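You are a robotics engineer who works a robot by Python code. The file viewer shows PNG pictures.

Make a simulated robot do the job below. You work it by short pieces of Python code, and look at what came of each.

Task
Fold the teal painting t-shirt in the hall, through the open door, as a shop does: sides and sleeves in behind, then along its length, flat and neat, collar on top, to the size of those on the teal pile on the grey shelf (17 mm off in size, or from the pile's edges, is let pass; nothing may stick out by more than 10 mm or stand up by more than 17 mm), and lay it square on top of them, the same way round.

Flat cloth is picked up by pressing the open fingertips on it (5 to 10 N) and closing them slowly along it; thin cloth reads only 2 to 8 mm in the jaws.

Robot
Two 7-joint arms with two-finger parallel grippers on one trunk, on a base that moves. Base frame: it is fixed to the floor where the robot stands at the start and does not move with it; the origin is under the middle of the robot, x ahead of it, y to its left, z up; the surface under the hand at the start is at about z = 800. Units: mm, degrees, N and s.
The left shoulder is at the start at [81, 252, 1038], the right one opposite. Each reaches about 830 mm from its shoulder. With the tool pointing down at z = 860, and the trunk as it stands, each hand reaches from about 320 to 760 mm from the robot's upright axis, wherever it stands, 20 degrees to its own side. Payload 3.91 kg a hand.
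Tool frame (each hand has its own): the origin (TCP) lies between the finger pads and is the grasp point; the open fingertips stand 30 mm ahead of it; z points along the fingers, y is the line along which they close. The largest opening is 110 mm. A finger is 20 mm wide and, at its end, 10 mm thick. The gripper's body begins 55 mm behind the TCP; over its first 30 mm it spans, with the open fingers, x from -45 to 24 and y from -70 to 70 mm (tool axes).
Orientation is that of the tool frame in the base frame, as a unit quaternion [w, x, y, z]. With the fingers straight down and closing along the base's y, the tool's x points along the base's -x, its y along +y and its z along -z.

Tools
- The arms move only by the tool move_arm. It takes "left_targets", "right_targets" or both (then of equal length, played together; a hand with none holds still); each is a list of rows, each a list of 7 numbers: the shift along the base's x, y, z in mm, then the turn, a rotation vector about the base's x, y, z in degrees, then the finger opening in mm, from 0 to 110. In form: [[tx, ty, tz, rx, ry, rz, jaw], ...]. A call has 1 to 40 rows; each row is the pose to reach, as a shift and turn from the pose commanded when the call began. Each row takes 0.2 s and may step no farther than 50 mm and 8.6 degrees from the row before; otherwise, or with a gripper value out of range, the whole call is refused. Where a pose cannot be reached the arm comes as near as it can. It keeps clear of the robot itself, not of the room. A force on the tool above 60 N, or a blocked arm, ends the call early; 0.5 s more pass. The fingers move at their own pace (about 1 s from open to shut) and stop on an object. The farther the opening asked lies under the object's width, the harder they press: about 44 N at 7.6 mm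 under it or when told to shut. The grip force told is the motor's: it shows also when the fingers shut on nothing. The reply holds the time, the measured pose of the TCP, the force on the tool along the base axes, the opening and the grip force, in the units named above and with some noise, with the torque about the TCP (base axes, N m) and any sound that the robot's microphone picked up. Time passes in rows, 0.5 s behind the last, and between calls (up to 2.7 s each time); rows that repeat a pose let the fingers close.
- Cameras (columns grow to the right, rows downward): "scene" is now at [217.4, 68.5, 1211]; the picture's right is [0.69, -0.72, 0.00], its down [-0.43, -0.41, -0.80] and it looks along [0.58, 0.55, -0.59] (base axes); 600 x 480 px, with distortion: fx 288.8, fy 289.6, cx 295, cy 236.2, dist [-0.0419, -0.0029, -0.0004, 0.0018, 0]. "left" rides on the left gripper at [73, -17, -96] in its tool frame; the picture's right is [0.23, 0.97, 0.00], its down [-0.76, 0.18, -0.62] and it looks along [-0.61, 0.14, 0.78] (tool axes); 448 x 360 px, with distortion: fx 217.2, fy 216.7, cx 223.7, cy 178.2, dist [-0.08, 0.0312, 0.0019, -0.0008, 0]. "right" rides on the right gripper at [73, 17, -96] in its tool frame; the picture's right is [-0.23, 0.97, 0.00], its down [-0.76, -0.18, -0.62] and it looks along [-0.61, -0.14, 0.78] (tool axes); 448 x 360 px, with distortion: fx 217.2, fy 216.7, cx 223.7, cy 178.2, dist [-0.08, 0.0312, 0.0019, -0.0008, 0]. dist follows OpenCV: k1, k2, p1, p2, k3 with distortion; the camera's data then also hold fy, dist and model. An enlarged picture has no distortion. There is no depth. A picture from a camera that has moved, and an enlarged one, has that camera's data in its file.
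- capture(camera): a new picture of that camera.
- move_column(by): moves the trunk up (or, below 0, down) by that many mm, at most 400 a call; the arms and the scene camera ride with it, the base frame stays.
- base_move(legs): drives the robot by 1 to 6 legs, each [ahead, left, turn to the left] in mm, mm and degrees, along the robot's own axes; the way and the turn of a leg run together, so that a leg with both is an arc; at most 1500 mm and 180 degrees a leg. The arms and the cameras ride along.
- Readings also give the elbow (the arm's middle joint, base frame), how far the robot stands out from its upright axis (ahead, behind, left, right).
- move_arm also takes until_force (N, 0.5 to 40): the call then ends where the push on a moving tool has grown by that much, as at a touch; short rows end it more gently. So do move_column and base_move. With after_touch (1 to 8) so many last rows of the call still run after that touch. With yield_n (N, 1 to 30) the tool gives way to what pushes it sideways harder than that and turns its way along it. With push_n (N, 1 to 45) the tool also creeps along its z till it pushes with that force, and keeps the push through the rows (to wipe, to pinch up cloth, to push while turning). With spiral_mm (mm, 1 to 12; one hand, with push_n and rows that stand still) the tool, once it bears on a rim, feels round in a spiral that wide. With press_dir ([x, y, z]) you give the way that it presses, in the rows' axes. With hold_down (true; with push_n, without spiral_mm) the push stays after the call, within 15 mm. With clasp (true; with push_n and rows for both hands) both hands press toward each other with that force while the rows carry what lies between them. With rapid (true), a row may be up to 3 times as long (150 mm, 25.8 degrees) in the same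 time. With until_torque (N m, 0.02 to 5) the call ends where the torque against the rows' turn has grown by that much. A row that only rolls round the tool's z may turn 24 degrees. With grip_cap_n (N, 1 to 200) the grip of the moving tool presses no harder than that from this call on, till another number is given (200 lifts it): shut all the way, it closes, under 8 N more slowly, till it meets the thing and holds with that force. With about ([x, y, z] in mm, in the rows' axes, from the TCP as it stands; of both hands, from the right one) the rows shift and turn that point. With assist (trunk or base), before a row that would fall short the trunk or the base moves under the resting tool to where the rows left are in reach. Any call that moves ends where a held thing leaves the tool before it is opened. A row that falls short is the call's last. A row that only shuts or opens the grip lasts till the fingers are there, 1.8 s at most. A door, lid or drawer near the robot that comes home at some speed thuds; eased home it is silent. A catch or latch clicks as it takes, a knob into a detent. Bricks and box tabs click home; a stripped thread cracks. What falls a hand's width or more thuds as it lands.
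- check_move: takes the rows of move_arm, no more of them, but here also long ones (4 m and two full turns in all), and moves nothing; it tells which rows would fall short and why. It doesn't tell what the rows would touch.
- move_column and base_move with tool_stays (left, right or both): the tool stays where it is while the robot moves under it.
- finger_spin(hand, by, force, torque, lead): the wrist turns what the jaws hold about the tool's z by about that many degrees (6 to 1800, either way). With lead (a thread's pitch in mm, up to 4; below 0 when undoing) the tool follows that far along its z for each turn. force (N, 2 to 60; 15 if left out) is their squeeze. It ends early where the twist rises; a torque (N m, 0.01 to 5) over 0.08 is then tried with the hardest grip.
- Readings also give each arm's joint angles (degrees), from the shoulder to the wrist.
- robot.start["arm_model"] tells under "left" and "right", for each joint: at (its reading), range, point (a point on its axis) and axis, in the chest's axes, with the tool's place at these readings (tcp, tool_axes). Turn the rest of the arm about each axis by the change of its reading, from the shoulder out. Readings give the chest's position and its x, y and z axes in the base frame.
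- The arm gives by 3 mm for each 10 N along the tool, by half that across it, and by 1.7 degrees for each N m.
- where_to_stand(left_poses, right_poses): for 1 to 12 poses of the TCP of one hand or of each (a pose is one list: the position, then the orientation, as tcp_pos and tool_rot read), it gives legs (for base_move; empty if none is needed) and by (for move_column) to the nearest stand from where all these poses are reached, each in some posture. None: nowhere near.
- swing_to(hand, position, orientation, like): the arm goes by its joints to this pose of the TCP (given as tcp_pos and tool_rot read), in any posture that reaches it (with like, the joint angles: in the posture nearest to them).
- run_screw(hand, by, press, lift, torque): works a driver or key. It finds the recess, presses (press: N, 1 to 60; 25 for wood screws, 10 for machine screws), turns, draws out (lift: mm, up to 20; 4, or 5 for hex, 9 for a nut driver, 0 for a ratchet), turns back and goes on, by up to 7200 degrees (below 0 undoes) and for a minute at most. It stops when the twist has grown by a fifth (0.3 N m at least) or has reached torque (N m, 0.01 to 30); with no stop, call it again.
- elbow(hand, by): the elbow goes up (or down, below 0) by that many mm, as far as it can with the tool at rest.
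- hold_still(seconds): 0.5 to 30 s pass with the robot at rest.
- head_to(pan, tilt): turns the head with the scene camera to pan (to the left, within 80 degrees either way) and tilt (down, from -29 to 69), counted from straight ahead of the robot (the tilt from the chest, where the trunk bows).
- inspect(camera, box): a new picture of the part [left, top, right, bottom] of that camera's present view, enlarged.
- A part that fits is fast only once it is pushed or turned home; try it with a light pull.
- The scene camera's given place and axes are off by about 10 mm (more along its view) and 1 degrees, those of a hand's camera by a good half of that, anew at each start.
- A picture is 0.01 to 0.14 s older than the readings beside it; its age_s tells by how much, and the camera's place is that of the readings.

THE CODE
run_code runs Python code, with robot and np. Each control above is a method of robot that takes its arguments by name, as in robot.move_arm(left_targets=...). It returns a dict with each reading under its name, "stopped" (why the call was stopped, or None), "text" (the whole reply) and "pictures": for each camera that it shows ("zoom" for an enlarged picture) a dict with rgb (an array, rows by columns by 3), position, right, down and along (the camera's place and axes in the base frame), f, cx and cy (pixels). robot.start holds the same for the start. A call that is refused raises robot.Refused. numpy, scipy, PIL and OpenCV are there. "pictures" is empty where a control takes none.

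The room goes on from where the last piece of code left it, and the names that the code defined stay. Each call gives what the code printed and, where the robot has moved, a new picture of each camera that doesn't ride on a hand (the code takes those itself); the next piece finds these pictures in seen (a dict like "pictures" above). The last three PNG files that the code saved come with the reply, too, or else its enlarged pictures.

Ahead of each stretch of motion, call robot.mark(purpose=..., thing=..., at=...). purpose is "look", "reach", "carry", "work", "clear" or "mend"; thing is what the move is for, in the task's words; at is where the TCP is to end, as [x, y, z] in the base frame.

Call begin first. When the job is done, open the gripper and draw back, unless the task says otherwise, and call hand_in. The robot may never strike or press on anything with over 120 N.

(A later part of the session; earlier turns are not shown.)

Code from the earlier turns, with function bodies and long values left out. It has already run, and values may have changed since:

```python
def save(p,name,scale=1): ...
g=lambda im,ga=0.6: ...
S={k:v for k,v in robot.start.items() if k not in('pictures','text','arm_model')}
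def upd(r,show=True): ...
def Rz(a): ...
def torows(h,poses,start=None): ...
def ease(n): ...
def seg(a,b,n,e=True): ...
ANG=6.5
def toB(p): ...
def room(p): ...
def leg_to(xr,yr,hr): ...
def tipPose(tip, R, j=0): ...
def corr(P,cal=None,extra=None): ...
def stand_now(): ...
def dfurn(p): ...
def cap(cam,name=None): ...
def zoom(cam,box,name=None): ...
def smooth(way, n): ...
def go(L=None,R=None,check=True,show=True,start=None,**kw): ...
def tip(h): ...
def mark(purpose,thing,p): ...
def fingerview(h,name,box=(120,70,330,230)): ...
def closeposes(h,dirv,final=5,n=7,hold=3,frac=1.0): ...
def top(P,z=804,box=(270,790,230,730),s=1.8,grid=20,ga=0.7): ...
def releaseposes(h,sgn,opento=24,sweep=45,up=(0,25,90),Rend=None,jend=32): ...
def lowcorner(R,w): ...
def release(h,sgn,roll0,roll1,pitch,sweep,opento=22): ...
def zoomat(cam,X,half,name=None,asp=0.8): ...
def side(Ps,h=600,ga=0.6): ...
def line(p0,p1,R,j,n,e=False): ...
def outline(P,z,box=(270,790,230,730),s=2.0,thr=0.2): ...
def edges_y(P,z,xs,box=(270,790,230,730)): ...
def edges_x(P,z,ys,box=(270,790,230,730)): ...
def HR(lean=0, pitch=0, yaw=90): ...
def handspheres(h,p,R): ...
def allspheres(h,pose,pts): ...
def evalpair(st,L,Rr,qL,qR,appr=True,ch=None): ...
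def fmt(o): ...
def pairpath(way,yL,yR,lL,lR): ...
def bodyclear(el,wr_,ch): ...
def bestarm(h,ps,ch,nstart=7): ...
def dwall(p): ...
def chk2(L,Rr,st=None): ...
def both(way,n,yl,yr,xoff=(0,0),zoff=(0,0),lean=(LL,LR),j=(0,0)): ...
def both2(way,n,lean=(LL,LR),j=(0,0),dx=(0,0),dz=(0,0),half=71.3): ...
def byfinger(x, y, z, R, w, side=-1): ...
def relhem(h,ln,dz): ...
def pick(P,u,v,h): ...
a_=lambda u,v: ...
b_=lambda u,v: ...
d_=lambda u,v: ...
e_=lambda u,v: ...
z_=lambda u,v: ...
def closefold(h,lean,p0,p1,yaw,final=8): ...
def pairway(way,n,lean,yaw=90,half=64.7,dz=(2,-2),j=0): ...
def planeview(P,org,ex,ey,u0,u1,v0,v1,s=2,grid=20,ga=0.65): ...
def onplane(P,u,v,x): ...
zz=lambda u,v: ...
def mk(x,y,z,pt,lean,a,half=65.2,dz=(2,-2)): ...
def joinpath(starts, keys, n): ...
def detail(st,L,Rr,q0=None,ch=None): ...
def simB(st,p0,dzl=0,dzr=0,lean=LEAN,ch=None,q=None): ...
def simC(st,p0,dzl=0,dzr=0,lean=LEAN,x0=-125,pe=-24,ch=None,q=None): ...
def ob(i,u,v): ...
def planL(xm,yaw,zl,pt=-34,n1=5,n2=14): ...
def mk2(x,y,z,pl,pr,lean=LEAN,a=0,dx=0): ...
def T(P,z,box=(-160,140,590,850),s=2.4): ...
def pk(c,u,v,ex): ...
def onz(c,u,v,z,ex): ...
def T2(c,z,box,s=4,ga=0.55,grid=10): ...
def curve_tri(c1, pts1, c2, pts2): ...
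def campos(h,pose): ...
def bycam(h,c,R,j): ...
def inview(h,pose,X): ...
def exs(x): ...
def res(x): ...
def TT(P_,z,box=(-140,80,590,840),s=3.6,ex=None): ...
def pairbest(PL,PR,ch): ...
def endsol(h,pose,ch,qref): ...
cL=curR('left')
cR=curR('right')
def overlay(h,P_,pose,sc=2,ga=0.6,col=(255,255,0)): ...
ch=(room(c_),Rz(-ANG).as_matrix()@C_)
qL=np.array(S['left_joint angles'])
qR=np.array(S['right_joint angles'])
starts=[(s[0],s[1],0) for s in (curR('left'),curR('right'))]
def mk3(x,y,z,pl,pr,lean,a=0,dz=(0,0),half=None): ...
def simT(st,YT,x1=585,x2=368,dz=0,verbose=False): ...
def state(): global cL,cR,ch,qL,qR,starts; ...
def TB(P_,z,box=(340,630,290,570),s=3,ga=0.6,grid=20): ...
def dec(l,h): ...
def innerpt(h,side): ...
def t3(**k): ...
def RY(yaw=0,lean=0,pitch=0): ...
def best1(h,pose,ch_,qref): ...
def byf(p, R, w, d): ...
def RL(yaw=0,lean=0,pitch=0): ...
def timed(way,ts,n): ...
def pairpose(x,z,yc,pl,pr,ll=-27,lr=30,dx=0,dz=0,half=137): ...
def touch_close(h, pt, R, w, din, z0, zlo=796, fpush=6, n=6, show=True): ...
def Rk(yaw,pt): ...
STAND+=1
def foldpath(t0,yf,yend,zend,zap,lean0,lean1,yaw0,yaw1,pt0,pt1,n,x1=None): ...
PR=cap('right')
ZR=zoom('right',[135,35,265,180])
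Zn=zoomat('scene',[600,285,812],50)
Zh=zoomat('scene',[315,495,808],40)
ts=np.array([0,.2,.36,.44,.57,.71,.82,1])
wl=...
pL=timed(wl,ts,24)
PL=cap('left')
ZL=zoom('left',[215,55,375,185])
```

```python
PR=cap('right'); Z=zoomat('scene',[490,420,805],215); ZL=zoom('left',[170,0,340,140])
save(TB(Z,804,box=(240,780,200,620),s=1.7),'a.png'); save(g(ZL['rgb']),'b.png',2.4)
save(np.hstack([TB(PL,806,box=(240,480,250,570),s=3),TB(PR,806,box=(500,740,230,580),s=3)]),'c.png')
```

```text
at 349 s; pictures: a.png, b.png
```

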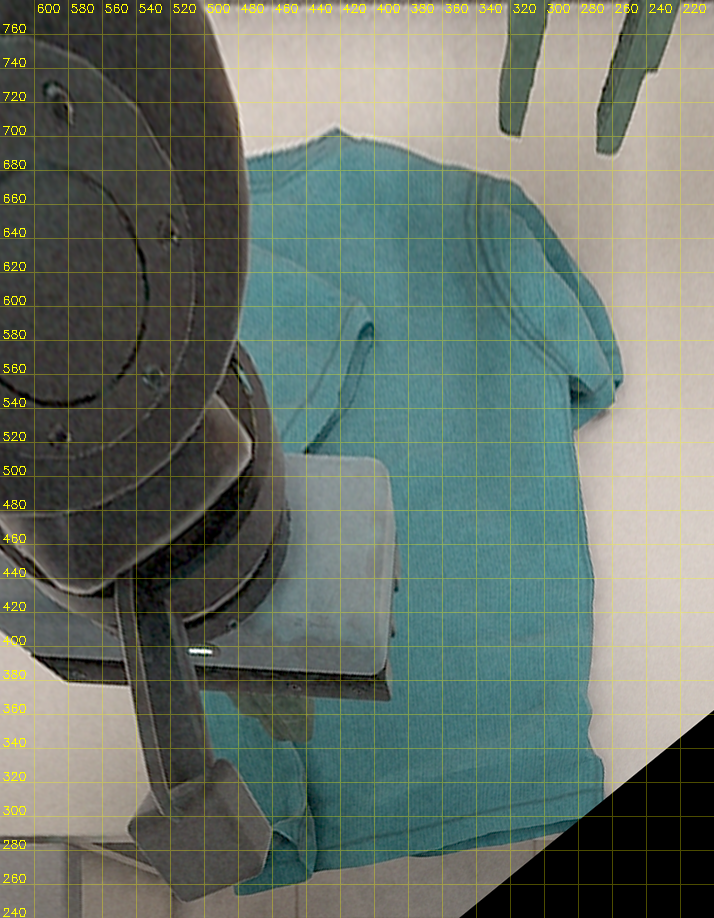

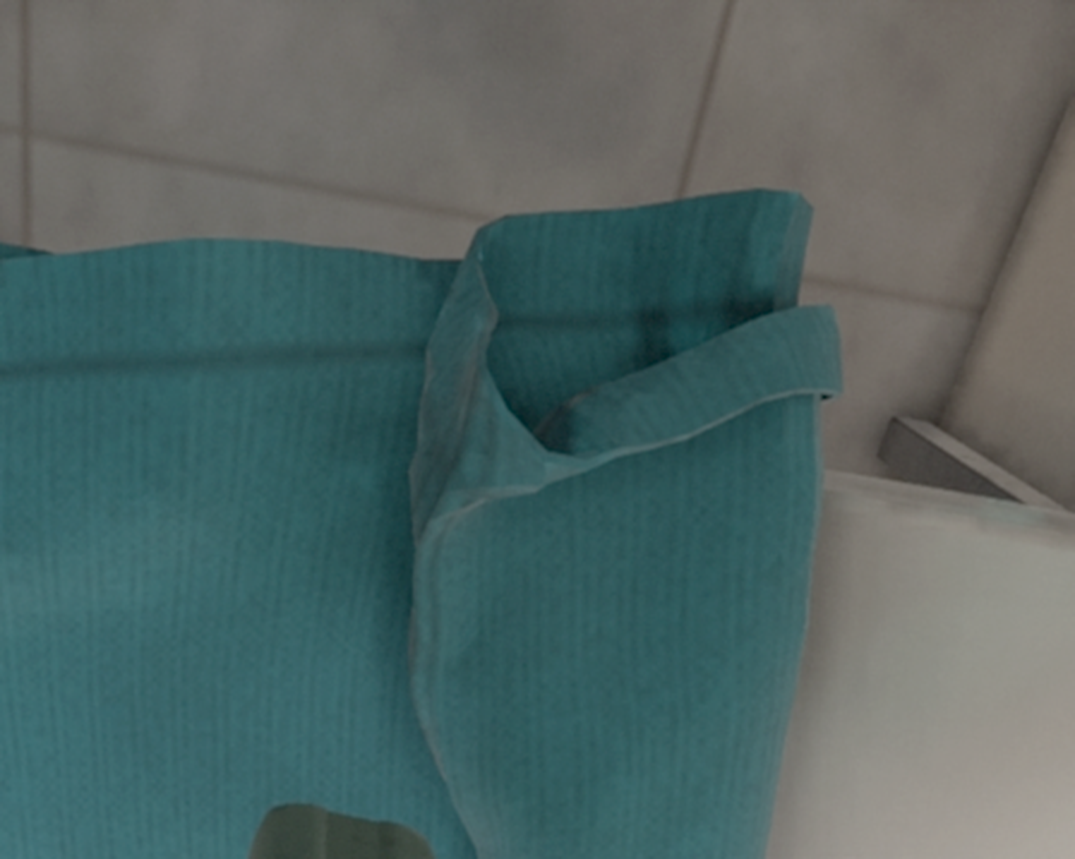

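```python
save(np.hstack([TB(PL,808,box=(240,400,400,540),s=4.5),TB(PR,806,box=(500,740,400,580),s=3)]),'c.png')
state()
kL=tipPose([316,467,822],RL(10,0,0),0); kR=tipPose([598,514,826],RL(-5,6,0),0)
pL=smooth([cL,tipPose([318,460,850],RL(6,0,0),0),kL],11); pR=smooth([cR,tipPose([596,440,880],RL(-2,8,0),0),tipPose([598,508,850],RL(-4,6,0),0),kR],11)
print(fmt(evalpair(None,pL,pR,qL,qR,False,ch)))
```

```text
l err 0 jm 20 wall 81 furn 105 body 76 | r err 0 jm 20 wall 87 furn 125 body 232 | pair 111
at 349 s; pictures: c.png
```

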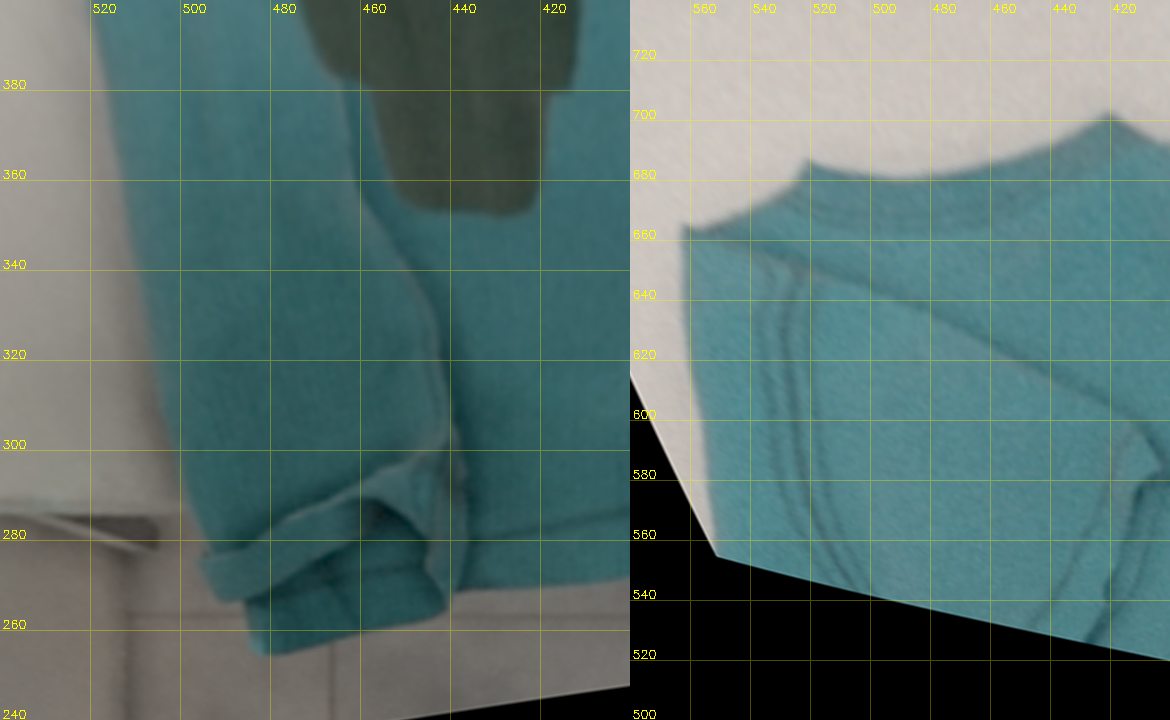

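```python
state()
RLb=RL(15,0,0); RRb=RL(0,4,0)
kL=tipPose([315,468,820],RLb,0); kR=tipPose([598,523,824],RRb,0)
pL=smooth([cL,tipPose([317,461,850],RL(8,0,0),0),kL],11); pR=smooth([cR,tipPose([596,445,880],RL(0,7,0),0),tipPose([598,516,850],RL(0,5,0),0),kR],11)
mark('mend','t-shirt, slid back onto the table',kR[0])
r=go(L=pL,R=pR,show=False)
r=go(L=[tipPose([315,468,z],RLb,0) for z in np.linspace(820,800,8)[1:]],check=False,show=False,until_force=2.5)
zL=tip('left')[2]; print('L',r['stopped'],tip('left'),S['left_wrist_force'])
r=go(L=[tipPose([315,468,zL+3],RLb,0)],R=[tipPose([598,523,816],RRb,0)],check=False,show=False)
r=go(R=[tipPose([598,523,z],RRb,0) for z in np.linspace(816,798,6)[1:]],check=False,show=False,until_force=4)
print('R',r['stopped'],tip('right'),S['right_wrist_force'],'L',tip('left'),S['left_wrist_force'])
ZL=zoom('left',[150,50,300,170]); save(g(ZL['rgb']),'a.png',2.2)
```

```text
left err 0.1 wall 80 furn 104 jm 20 q [124.   6. -89. 107.  90. -91.  63.] elbow [  88.  677. 1036.]
  right err 0.2 wall 88 furn 126 jm 19 q [117.  41. -79.  87.  84. -92.  98.] elbow [ 611.  201. 1013.]
L stopped in row 7 (left hand): the force on the tool changed by as much as was asked; the commanded pose now lies on the row's line, as far along as the tool got [314.7 467.7 805.5] [0.0, -0.1, 2.2]
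R stopped in row 5 (right hand): the force on the tool changed by as much as was asked; the commanded pose now lies on the row's line, as far along as the tool got [597.8 522.7 803.2] [0.2, 0.0, 2.0] L [315.3 468.1 808.5] [-0.2, -0.3, 0.4]
at 356 s; pictures: scene, a.png
```

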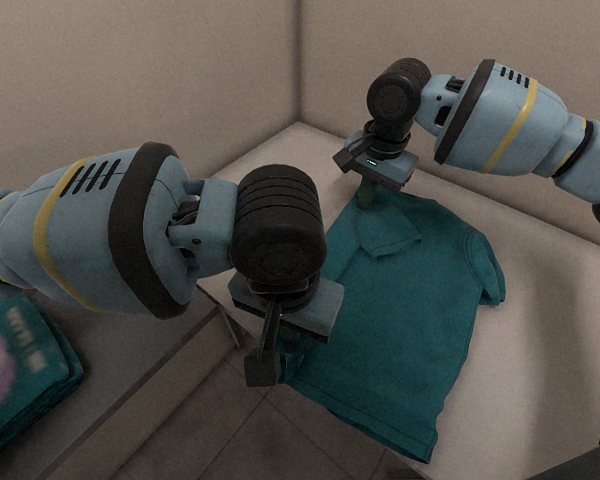

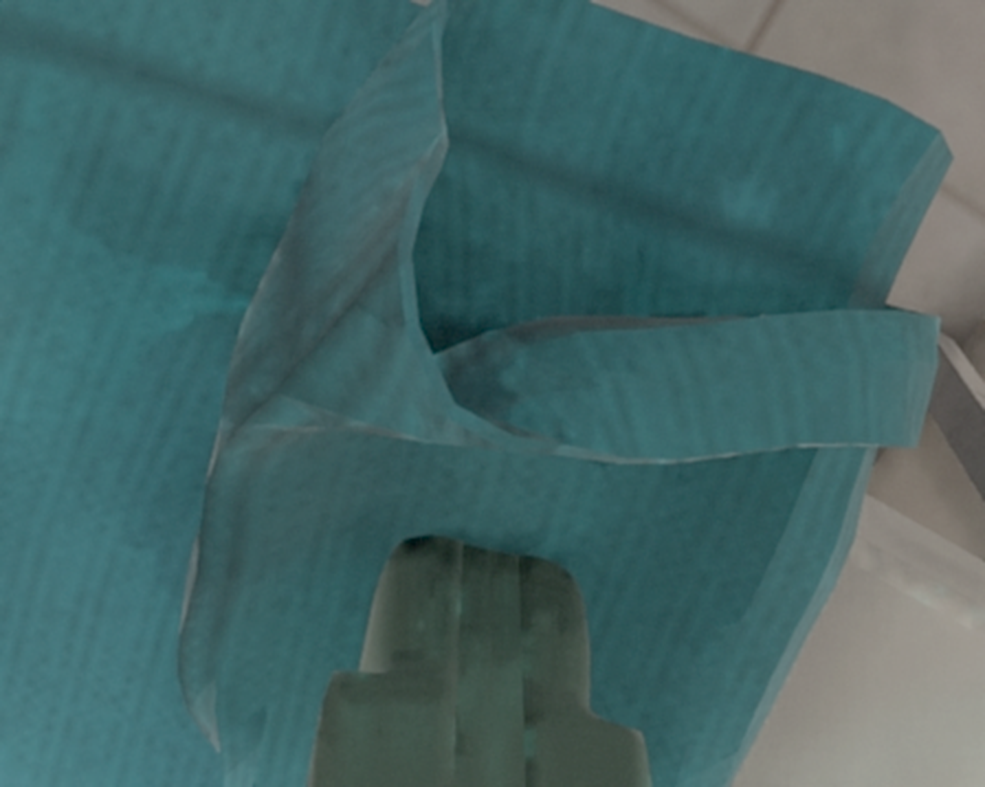

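```python
state()
t0=tip('right')
pR=seg(starts[1],tipPose(t0+[46,-9,0],RL(-8,4,0),0),10)
r=go(R=pR,check=False,push_n=5)
ZL=zoom('left',[130,40,320,192]); PL=cap('left'); Z=zoomat('scene',[490,420,805],215)
save(g(ZL['rgb']),'a.png',2.2); save(TB(Z,804,box=(240,780,200,620),s=1.7),'b.png')
```

```text
t 358.9 stopped: None
  left [260.2, 500.7, 838.7] [0.0, -0.186, 0.983, 0.0] F [-0.1, -0.4, 0.6] w 0.0 g 17.9 elb [11.0, 682.1, 1030.9] q [122.8, 6.0, -90.6, 107.0, 88.9, -89.6, 62.9]
  right [581.0, 581.7, 832.4] [-0.001, 0.013, 0.999, 0.039] F [-1.6, -1.5, 6.0] w 0.0 g 7.9 elb [588.1, 258.8, 1003.9] q [115.3, 42.5, -79.2, 80.6, 82.6, -89.6, 98.2]
  base [22.2, 194.4, 59.3] out [680.0, 320.0, 320.0, 530.0] chest [53.2, 249.5, 1048.1] head [-14.1, 50.0]
  >> right joints allow a turn about the tool's z of: [70.0, -270.0]
at 359 s; pictures: scene, a.png, b.png
```

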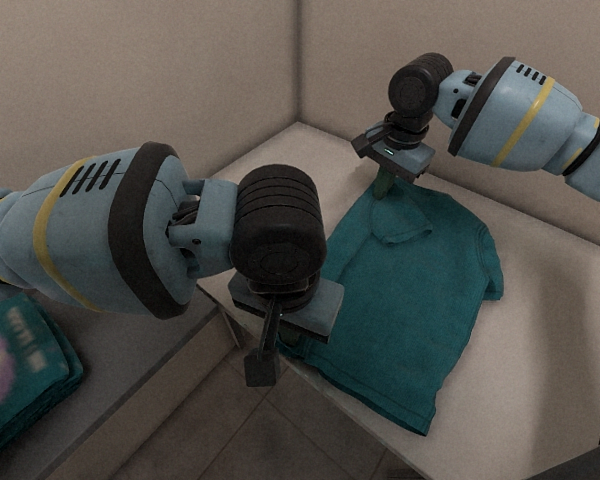

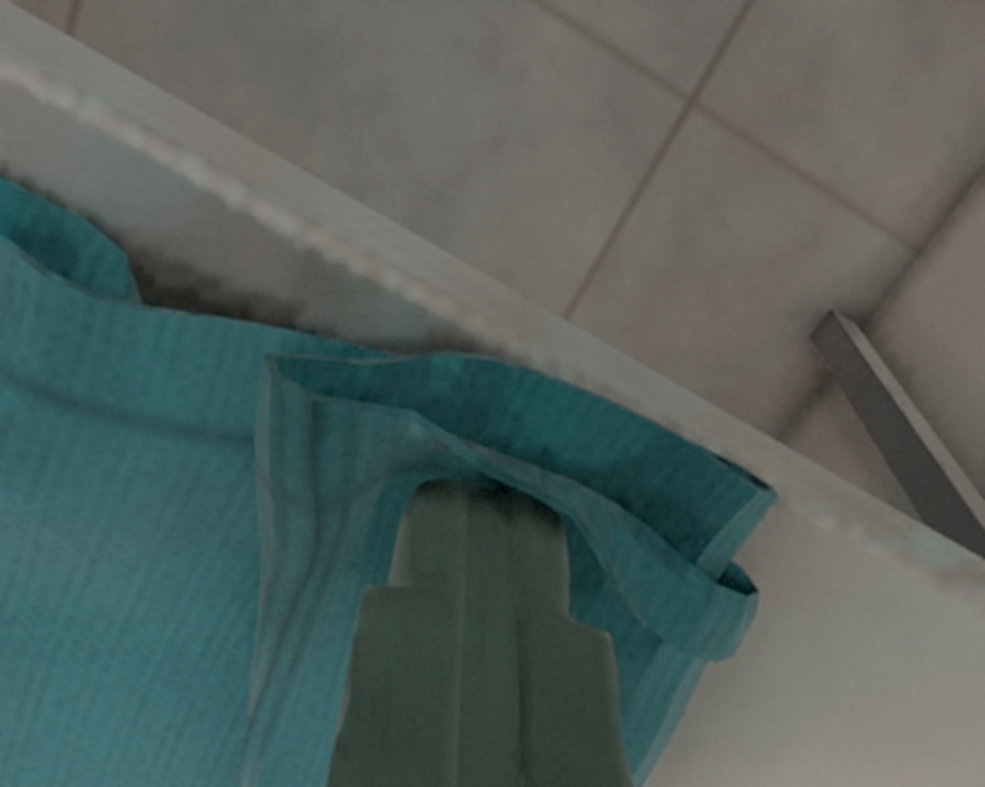

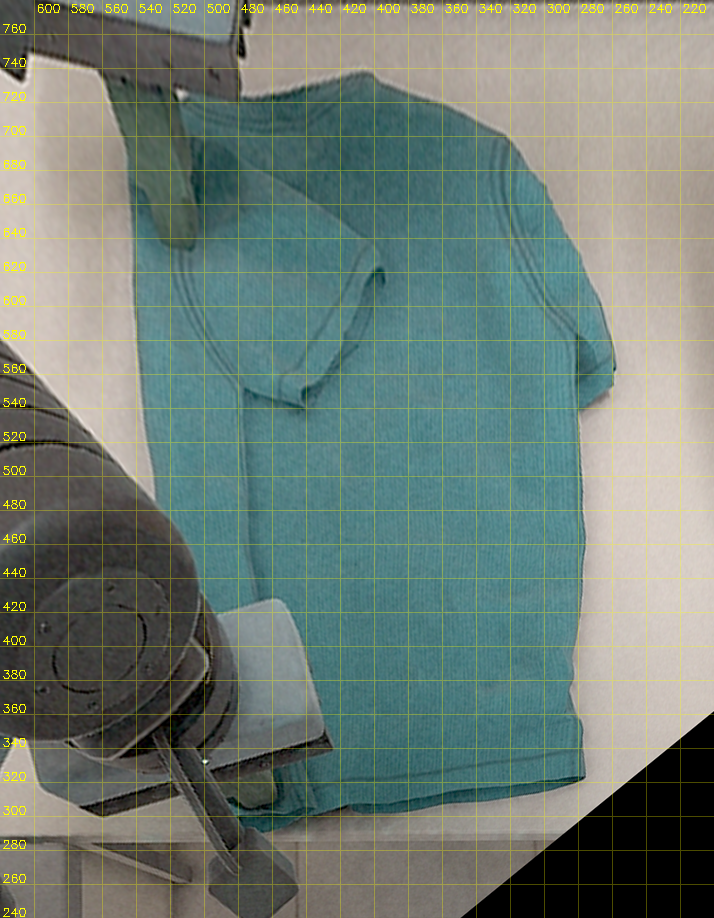

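```python
state()
wl=[starts[0],tipPose([305,476,808.5],RLb,0),tipPose([290,482,808.5],RLb,0),tipPose([284,476,826],RL(12,0,0),0),tipPose([330,430,882],RL(4,0,0),20)]
pL=timed(wl,np.array([0,.22,.46,.62,1]),13)
r=go(L=pL,show=False)
print(S['right_wrist_force'])
ZL=zoom('left',[170,20,350,164]); PL=cap('left')
save(g(ZL['rgb']),'a.png',2.2); save(TB(PL,806,box=(270,480,260,560),s=3),'b.png')
```

```text
left err 0.1 wall 64 furn 99 jm 20 q [129.  -1. -84. 103.  97. -95.  55.] elbow [ 116.  651. 1073.]
[-0.3, -1.3, 5.7]
at 363 s; pictures: scene, a.png, b.png
```

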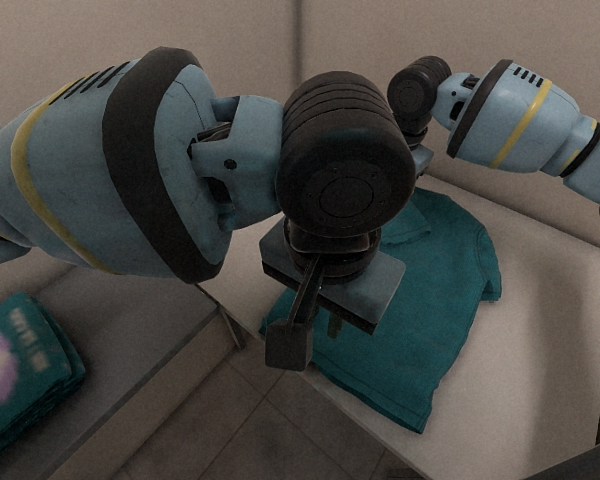

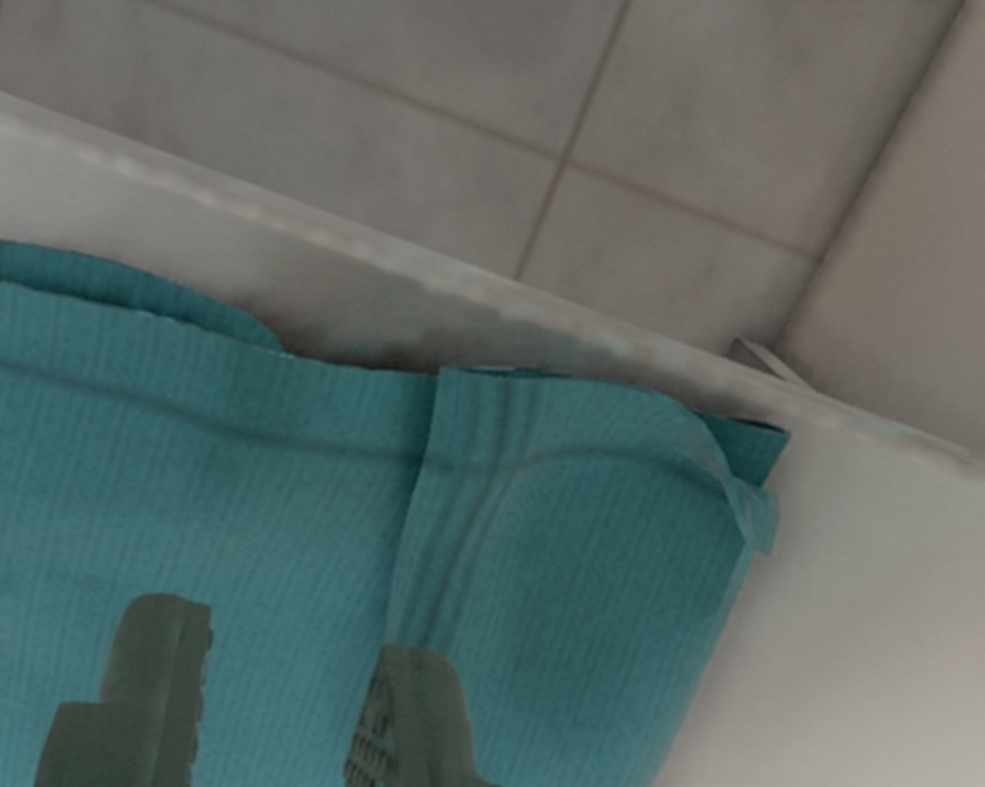

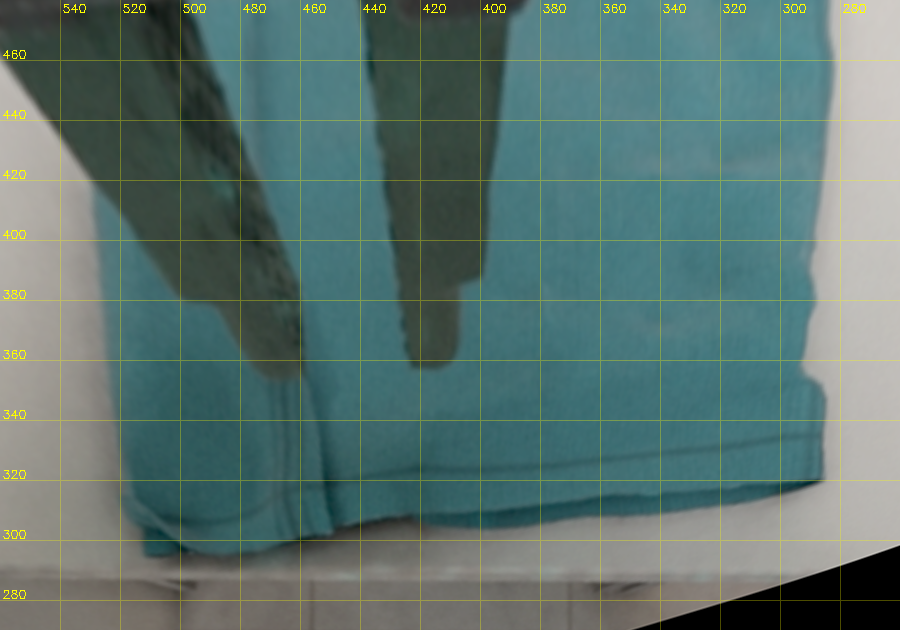

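```python
state()
t0=tip('right')
pR=smooth([starts[1],tipPose(t0+[-3,-4,25],RL(-4,5,0),0),tipPose([570,440,888],RL(30,10,0),44)],9)
pR=[(p,R_,j) for p,R_,j in pR]
mark('reach','near sleeve of the t-shirt',[600,280,860])
r=go(R=pR,show=False)
r=upd(robot.base_move(legs=[leg_to(36,170,39)])); STAND+=1
print(stand_now(),tip('left'),tip('right'))
Z=zoomat('scene',[510,420,805],215); PL=cap('left'); PR=cap('right')
save(TB(Z,804,box=(270,780,200,620),s=1.8),'a.png'); save(side([PL,PR],h=640),'b.png')
```

```text
right err 0.3 wall 80 furn 126 jm 21 q [119.  57. -73. 107.  94. -94.  73.] elbow [ 626.  109. 1033.]
t 367.0 stopped: None
  left [331.8, 374.4, 911.3] [-0.001, 0.03, 1.0, 0.003] F [-0.5, -0.2, 0.4] w 20.3 g 0.0 elb [148.0, 620.1, 1073.0] q [128.7, -0.6, -84.0, 103.1, 96.3, -94.9, 55.5]
  right [572.5, 346.9, 914.3] [-0.015, -0.194, 0.977, 0.084] F [0.0, -0.6, 0.3] w 44.4 g 0.1 elb [583.0, 16.0, 1029.9] q [118.3, 56.8, -72.5, 107.2, 93.8, -93.9, 73.5]
  base [16.8, 175.2, 45.4] out [560.0, 320.0, 310.0, 590.0] chest [60.1, 219.3, 1051.3] head [-14.1, 50.0]
(np.float64(36.525210227503926), np.float64(172.17197512323727), 38.9) [372.  334.6 881.3] [606.8 284.8 884.7]
at 367 s; pictures: scene, a.png, b.png
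```

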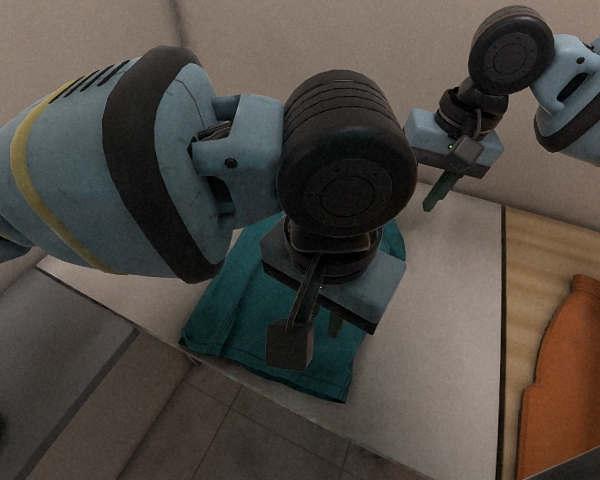

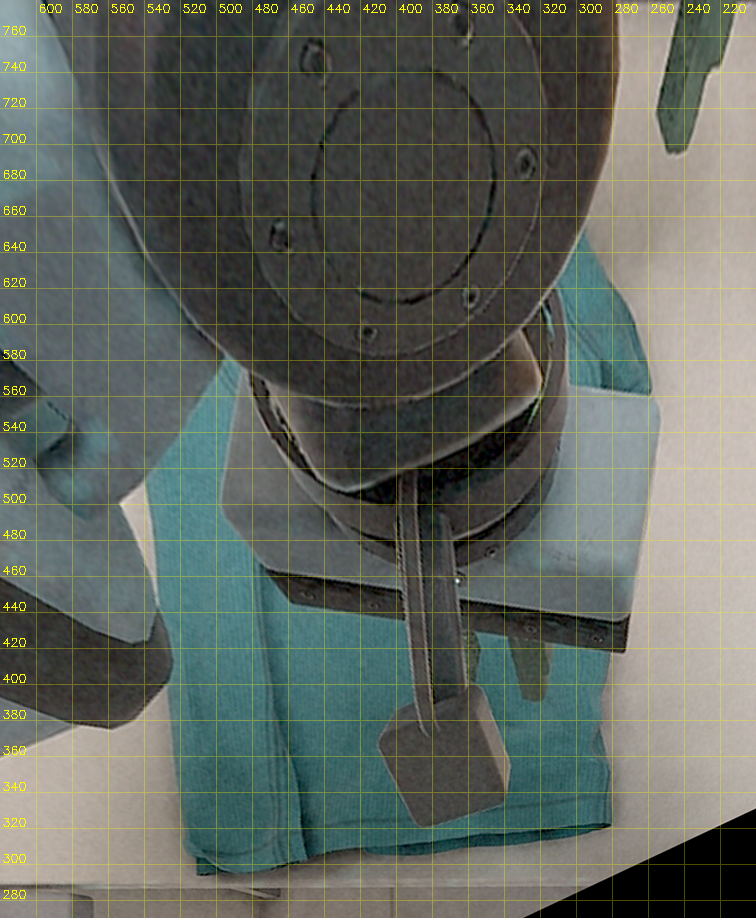

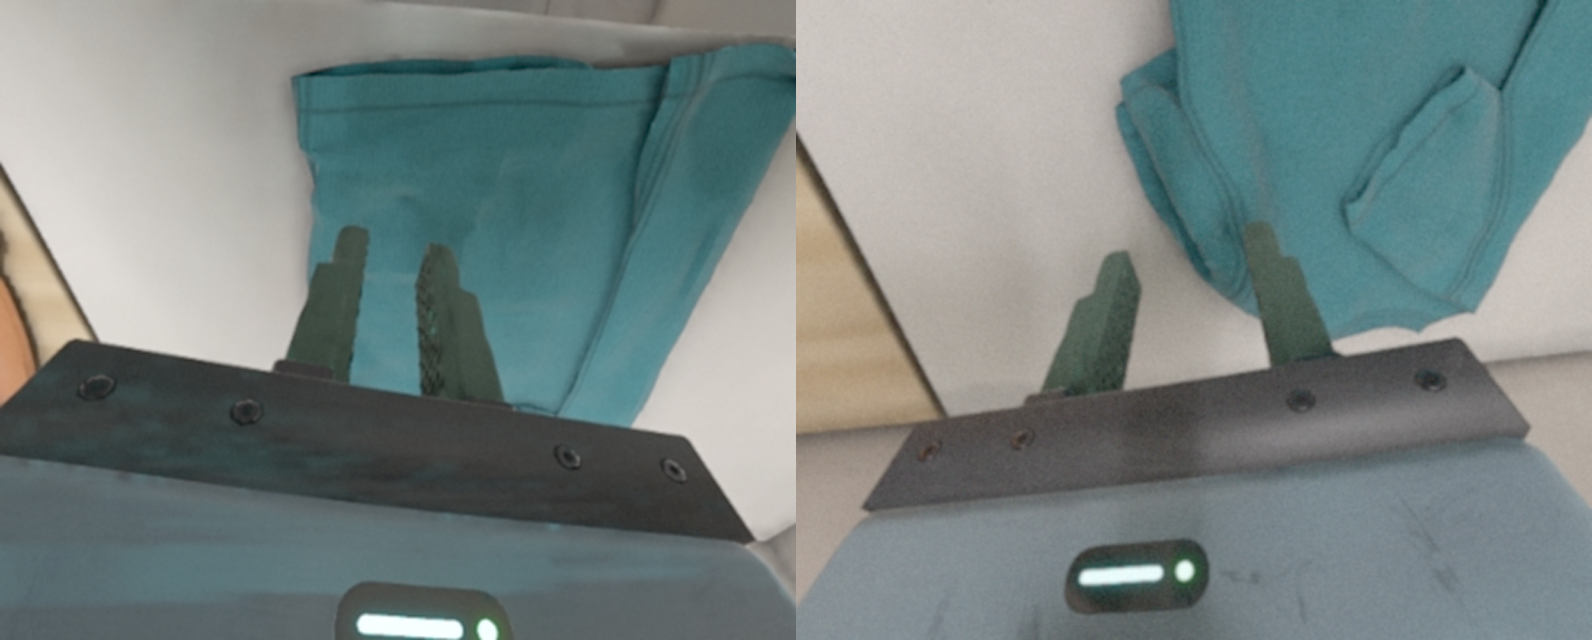

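```python
ZR=zoom('right',[165,15,285,190]); Zn=zoomat('scene',[610,280,810],45)
save(np.hstack([TB(PL,803,box=(280,540,260,560),s=3),TB(PR,803,box=(500,760,230,570),s=3)]),'a.png'); save(side([ZR,Zn],h=760),'b.png')
save(TB(ZR,802,box=(520,720,230,370),s=5,grid=10),'c.png'); print(room(corr(ZR)['position']))
```

```text
[ 535.   259.9 1017.4]
at 367 s; pictures: a.png, b.png, c.png
```

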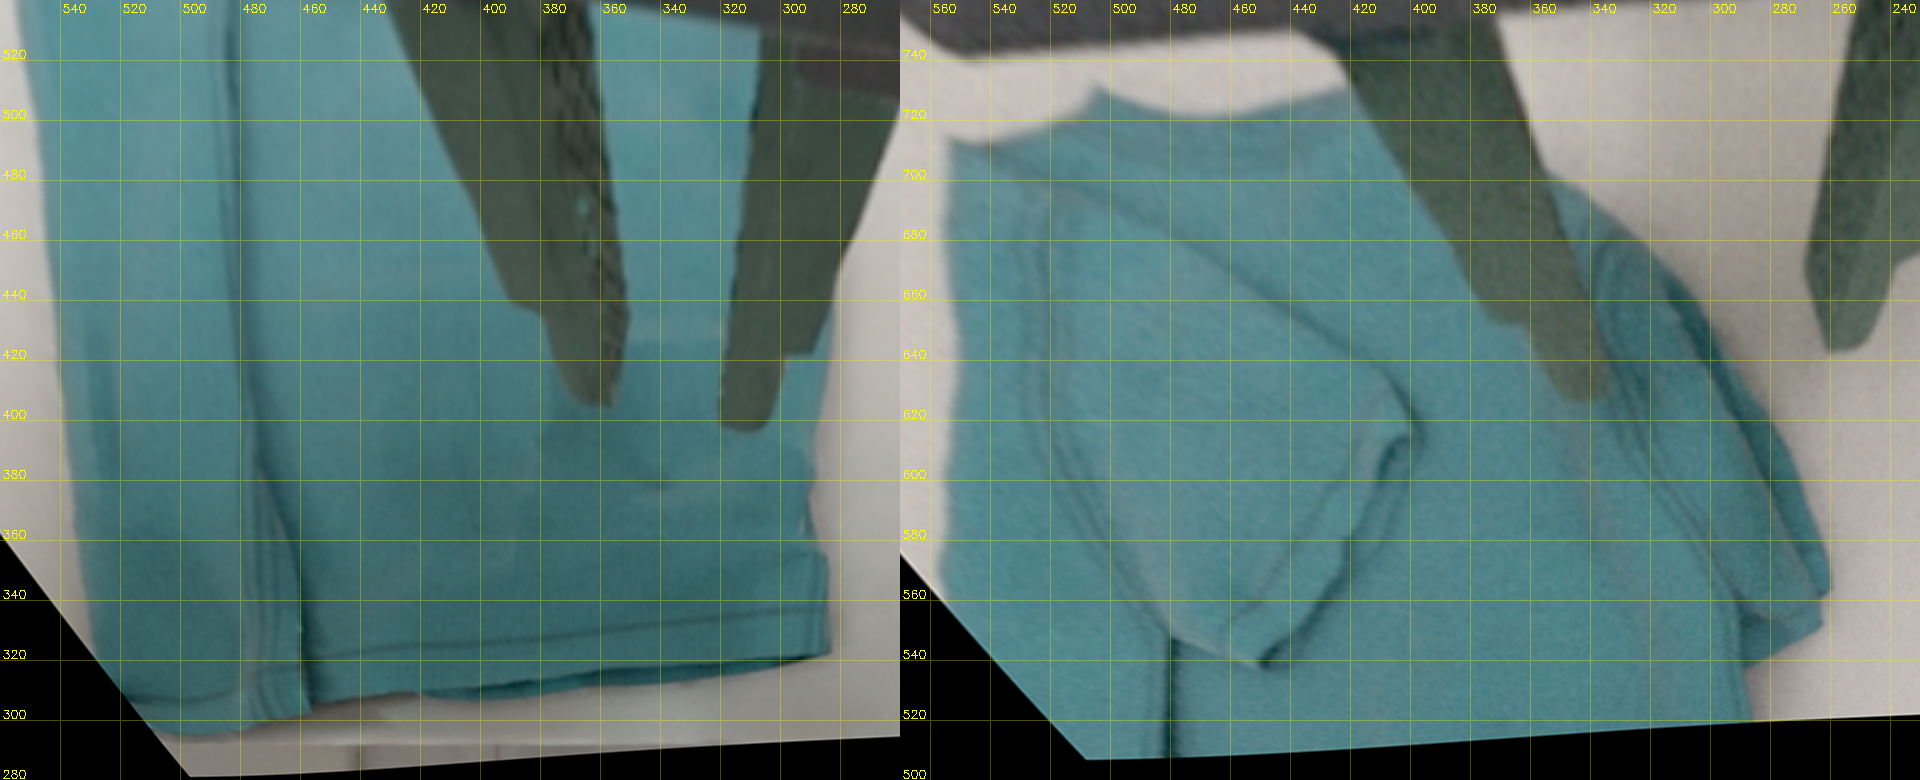

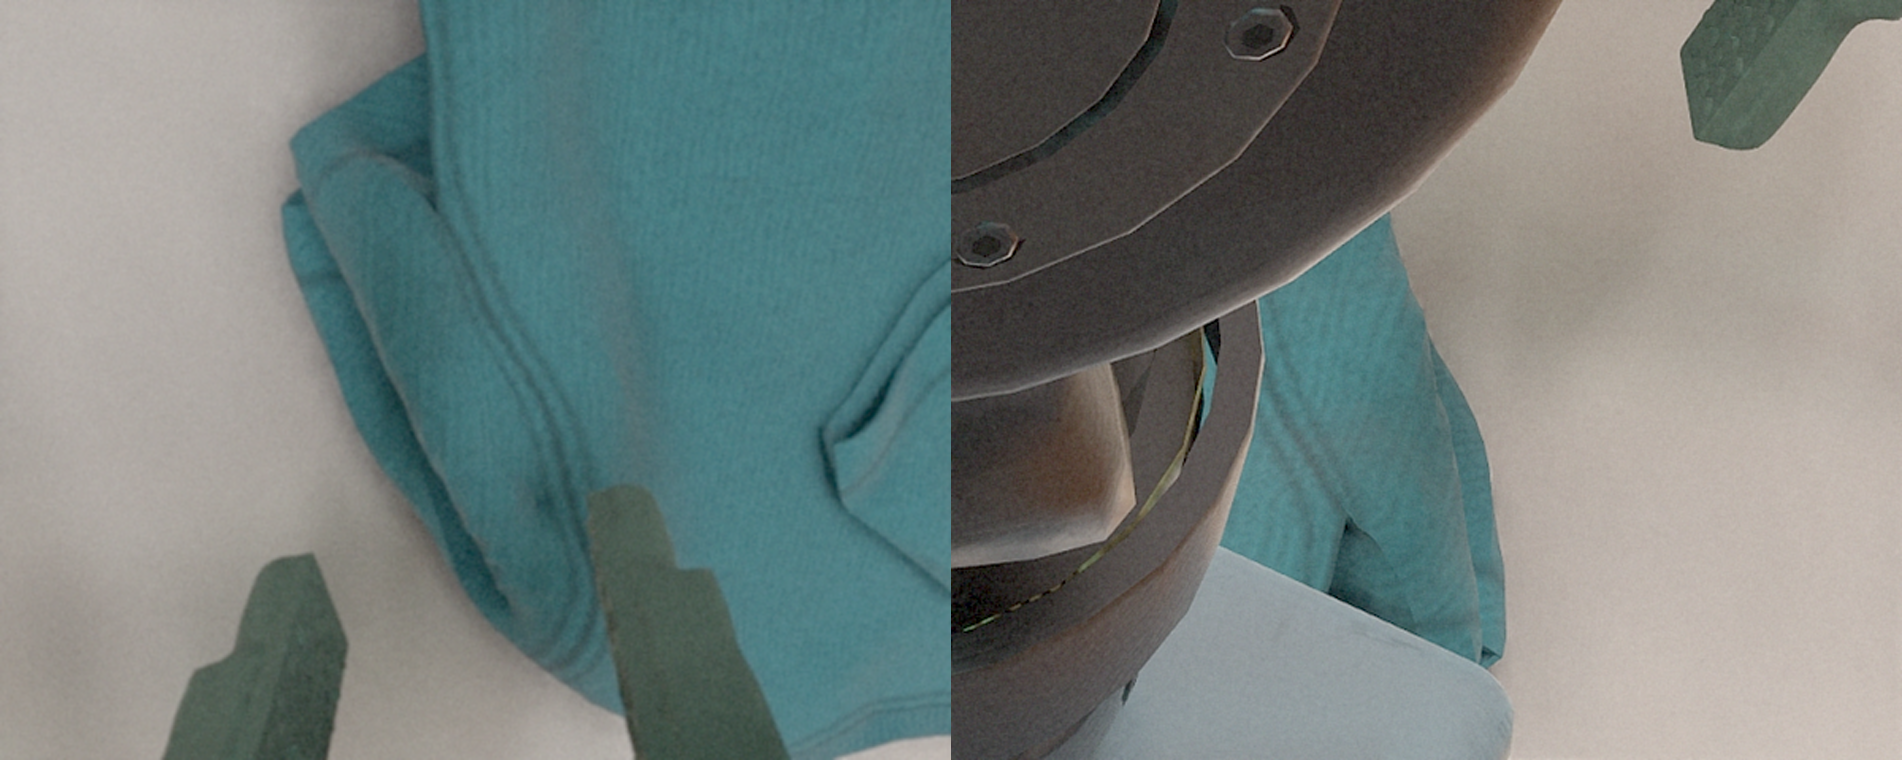

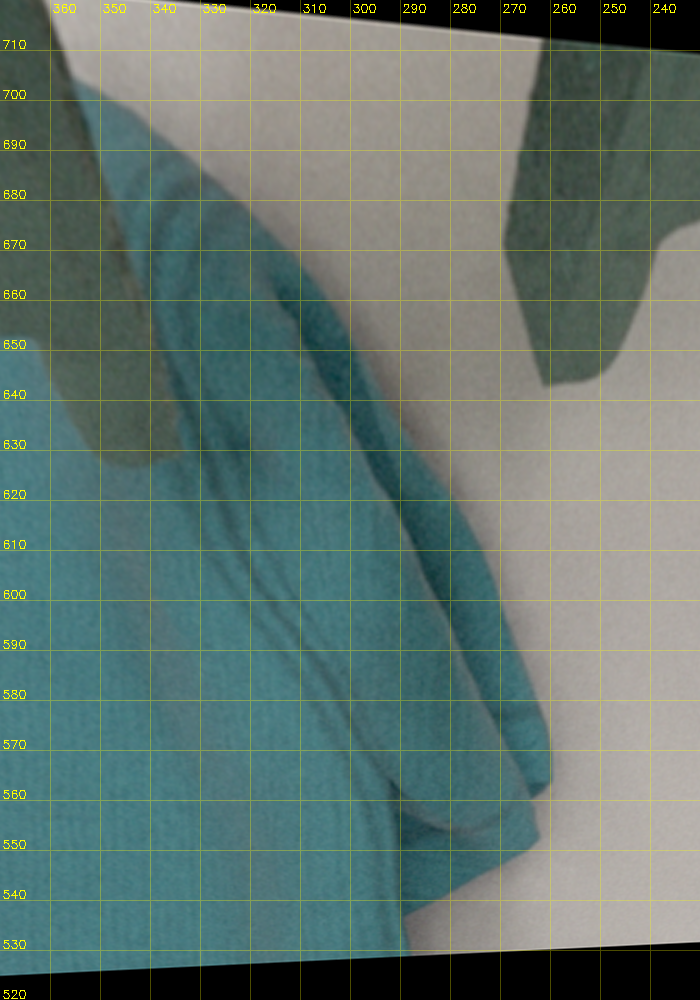

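```python
state()
RLn=RL(4,0,0); dinL=np.array([0,1.,0]); INL=np.array([338.,301.5])
loL=byf([INL[0],INL[1],812],RLn,34,dinL)
def outeredge(p,R,w,d):
    # pose from the outer bottom edge of the finger that lies toward direction d
    ax=R.apply([0,1,0]); ax=ax*np.sign(np.dot(ax[:2],d[:2])); return tipPose(np.array(p,float)-ax*(w/2+9),R,w)
RD=RL(20,22,0); dn=np.array([0.34,-0.94,0])
preR=outeredge([596,267,816],RD,50,dn)
pL=smooth([cL,byf([342,303,840],RL(0,0,0),34,dinL),loL],9); pR=smooth([cR,outeredge([598,258,842],RL(19,20,0),50,dn),preR],9)
print(fmt(evalpair(None,pL,pR,qL,qR,False,ch)))
mark('reach','near hem corner and near sleeve of the t-shirt',byf([INL[0],INL[1],802],RLn,4,dinL)[0])
r=go(L=pL,R=pR,show=False)
PL=cap('left'); PR=cap('right')
save(overlay('left',PL,byf([INL[0],INL[1],802],RLn,34,dinL),sc=2.2),'a.png'); save(overlay('right',PR,outeredge([595,272,801],RD,50,dn),sc=2.6),'b.png')
```

```text
l err 0 jm 17 wall 161 furn 143 body 52 | r err 0 jm 22 wall 108 furn 114 body 234 | pair 91
  left err 0.2 wall 161 furn 143 jm 17 q [124.  -6. -92. 109.  90. -89.  80.] elbow [ 234.  575. 1040.]
  right err 0.2 wall 108 furn 114 jm 22 q [108.  63. -72. 112.  93. -76.  67.] elbow [ 569.  -85. 1001.]
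at 369 s; pictures: scene, a.png, b.png
```

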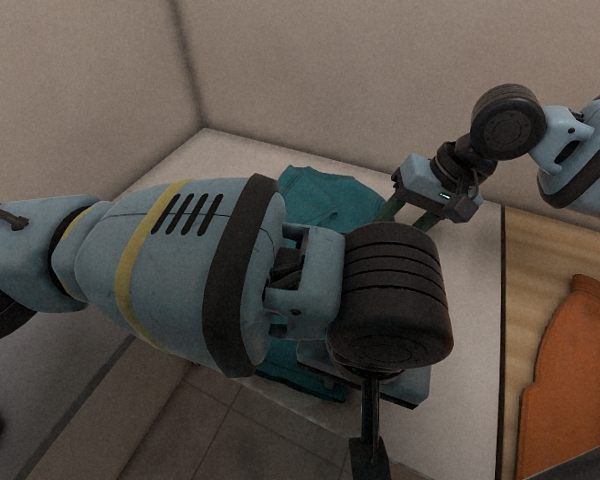

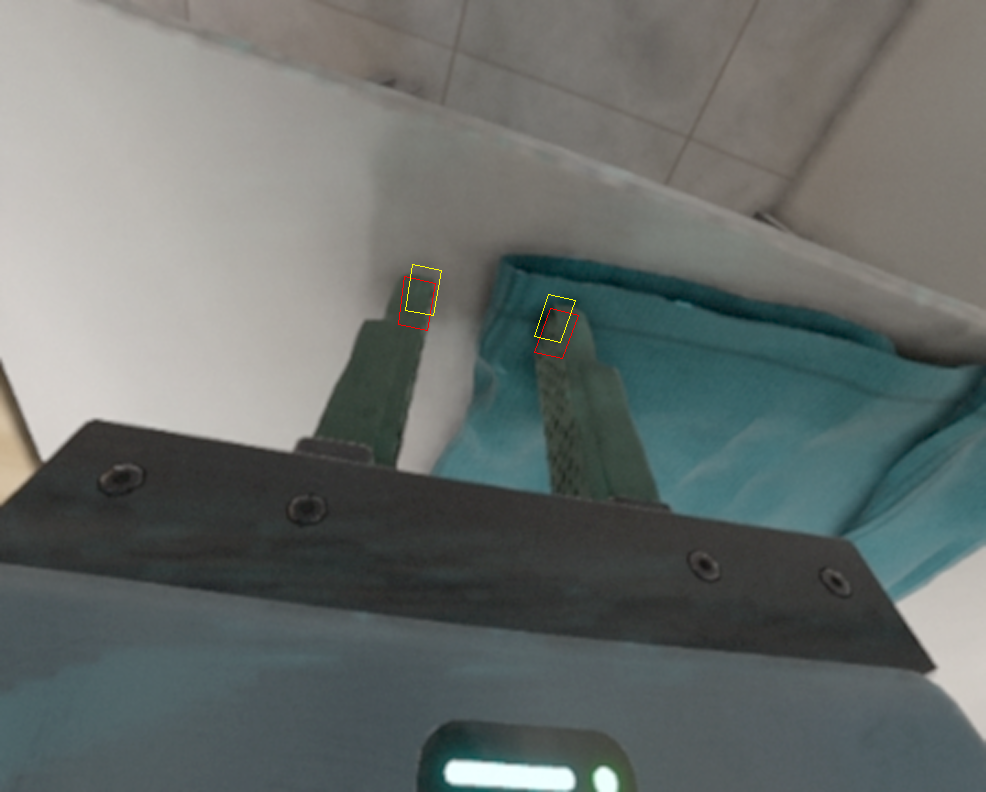

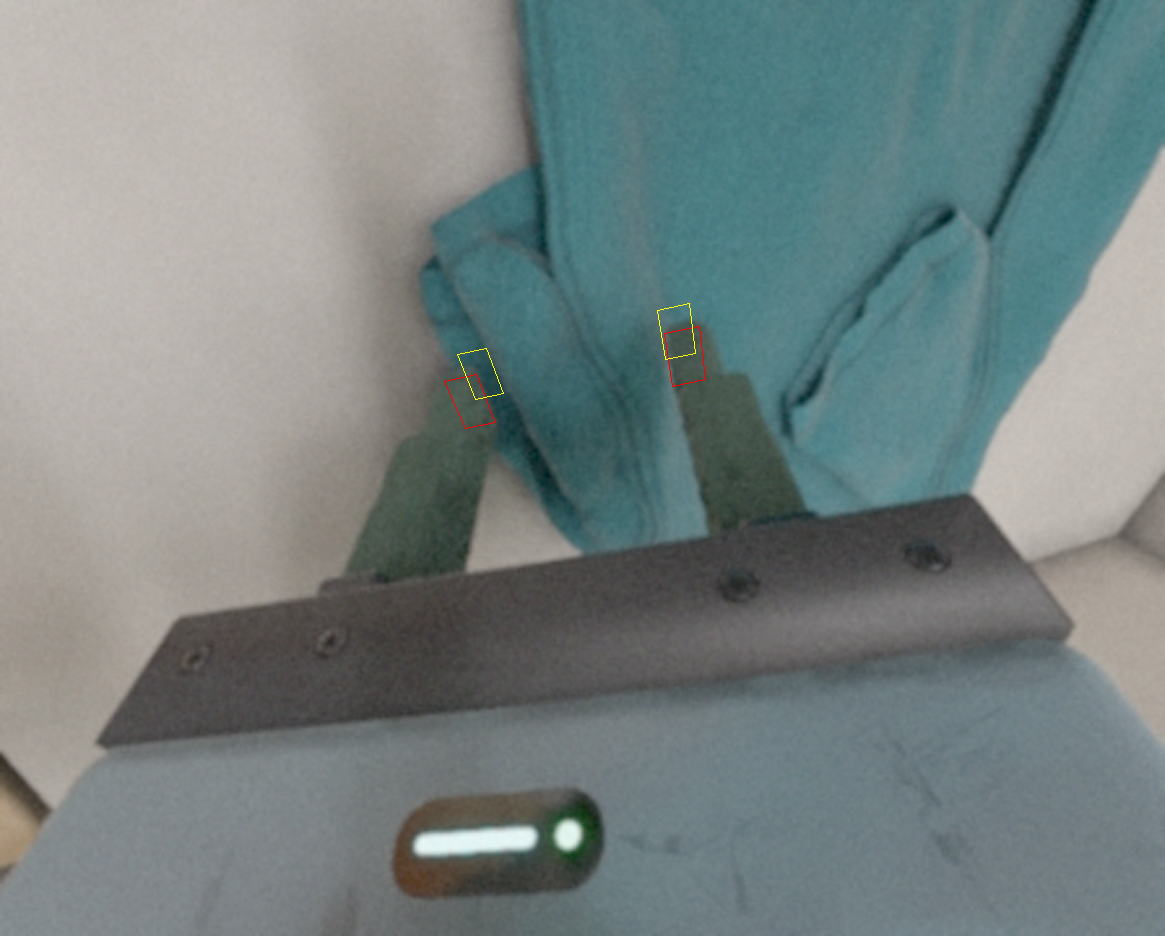

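```python
r=touch_close('left',INL,RLn,34,dinL,812,zlo=795,show=False)
print('L',S['left_width'],tip('left'))
r=go(R=[outeredge([596-0.5*k/5,267+5.5*min(1,k/3),z],RD,50,dn) for k,z in enumerate(np.linspace(816,794,7)[1:],1)],check=False,show=False,until_force=3.5)
state(); ax=cR[1].apply([0,1,0]); ax*=np.sign(np.dot(ax[:2],dn[:2])); oe=tip('right')+ax*(cR[2]/2+9); print('R',r['stopped'],oe,S['right_wrist_force'])
rows=[]
for t in ease(11):
    t=min(t,1.); yaw=20+28*t; d=np.array([np.sin(np.radians(yaw)),-np.cos(np.radians(yaw)),0])
    p=oe+np.array([43*t-7*np.sin(np.pi*t)*.5,-40*t-7*np.sin(np.pi*t)*.5,0]); rows.append(outeredge(p,RL(yaw,22,0),50,d))
mark('work','near sleeve, drawn out flat',rows[-1][0])
r=go(R=rows,push_n=4,press_dir=[0,0,-1])
PR=cap('right'); save(g(PR['rgb']),'a.png',2.4); save(TB(PR,802,box=(480,760,180,570),s=2.6),'b.png')
```

```text
left touch stopped in row 5 (left hand): the force on the tool changed by as much as was asked; the commanded pose now lies on the row's line, as far along as the tool got [338.6 301.3 802.6] [0.1, -0.1, 1.8]
L 2.4 [337.9 299.6 801.9]
R stopped in row 6 (right hand): the force on the tool changed by as much as was asked; the commanded pose now lies on the row's line, as far along as the tool got [595.3 272.1 800.9] [-0.3, -1.6, 1.0]
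  right err 0.1 wall 48 furn 106 jm 30 q [105.  63. -70. 100. 102. -85.  27.] elbow [566. -90. 996.]
t 377.8 stopped: None
  left [301.4, 335.7, 832.5] [0.002, -0.091, 0.996, 0.002] F [0.4, -0.4, 1.3] w 2.4 g 19.0 elb [159.1, 609.1, 1035.1] q [122.8, -3.2, -92.7, 110.2, 88.2, -88.0, 78.5]
  right [592.1, 314.6, 841.3] [-0.087, -0.451, 0.871, 0.173] F [-0.6, -0.6, 3.9] w 50.0 g 0.1 elb [572.1, -25.1, 992.9] q [104.2, 63.1, -68.8, 100.4, 102.1, -85.1, 26.1]
  base [16.8, 175.0, 45.4] out [570.0, 320.0, 310.0, 610.0] chest [59.6, 218.5, 1051.7] head [-14.1, 50.0]
  >> right joints allow a turn about the tool's z of: [140.0, -200.0]
at 378 s; pictures: scene, a.png, b.png
```

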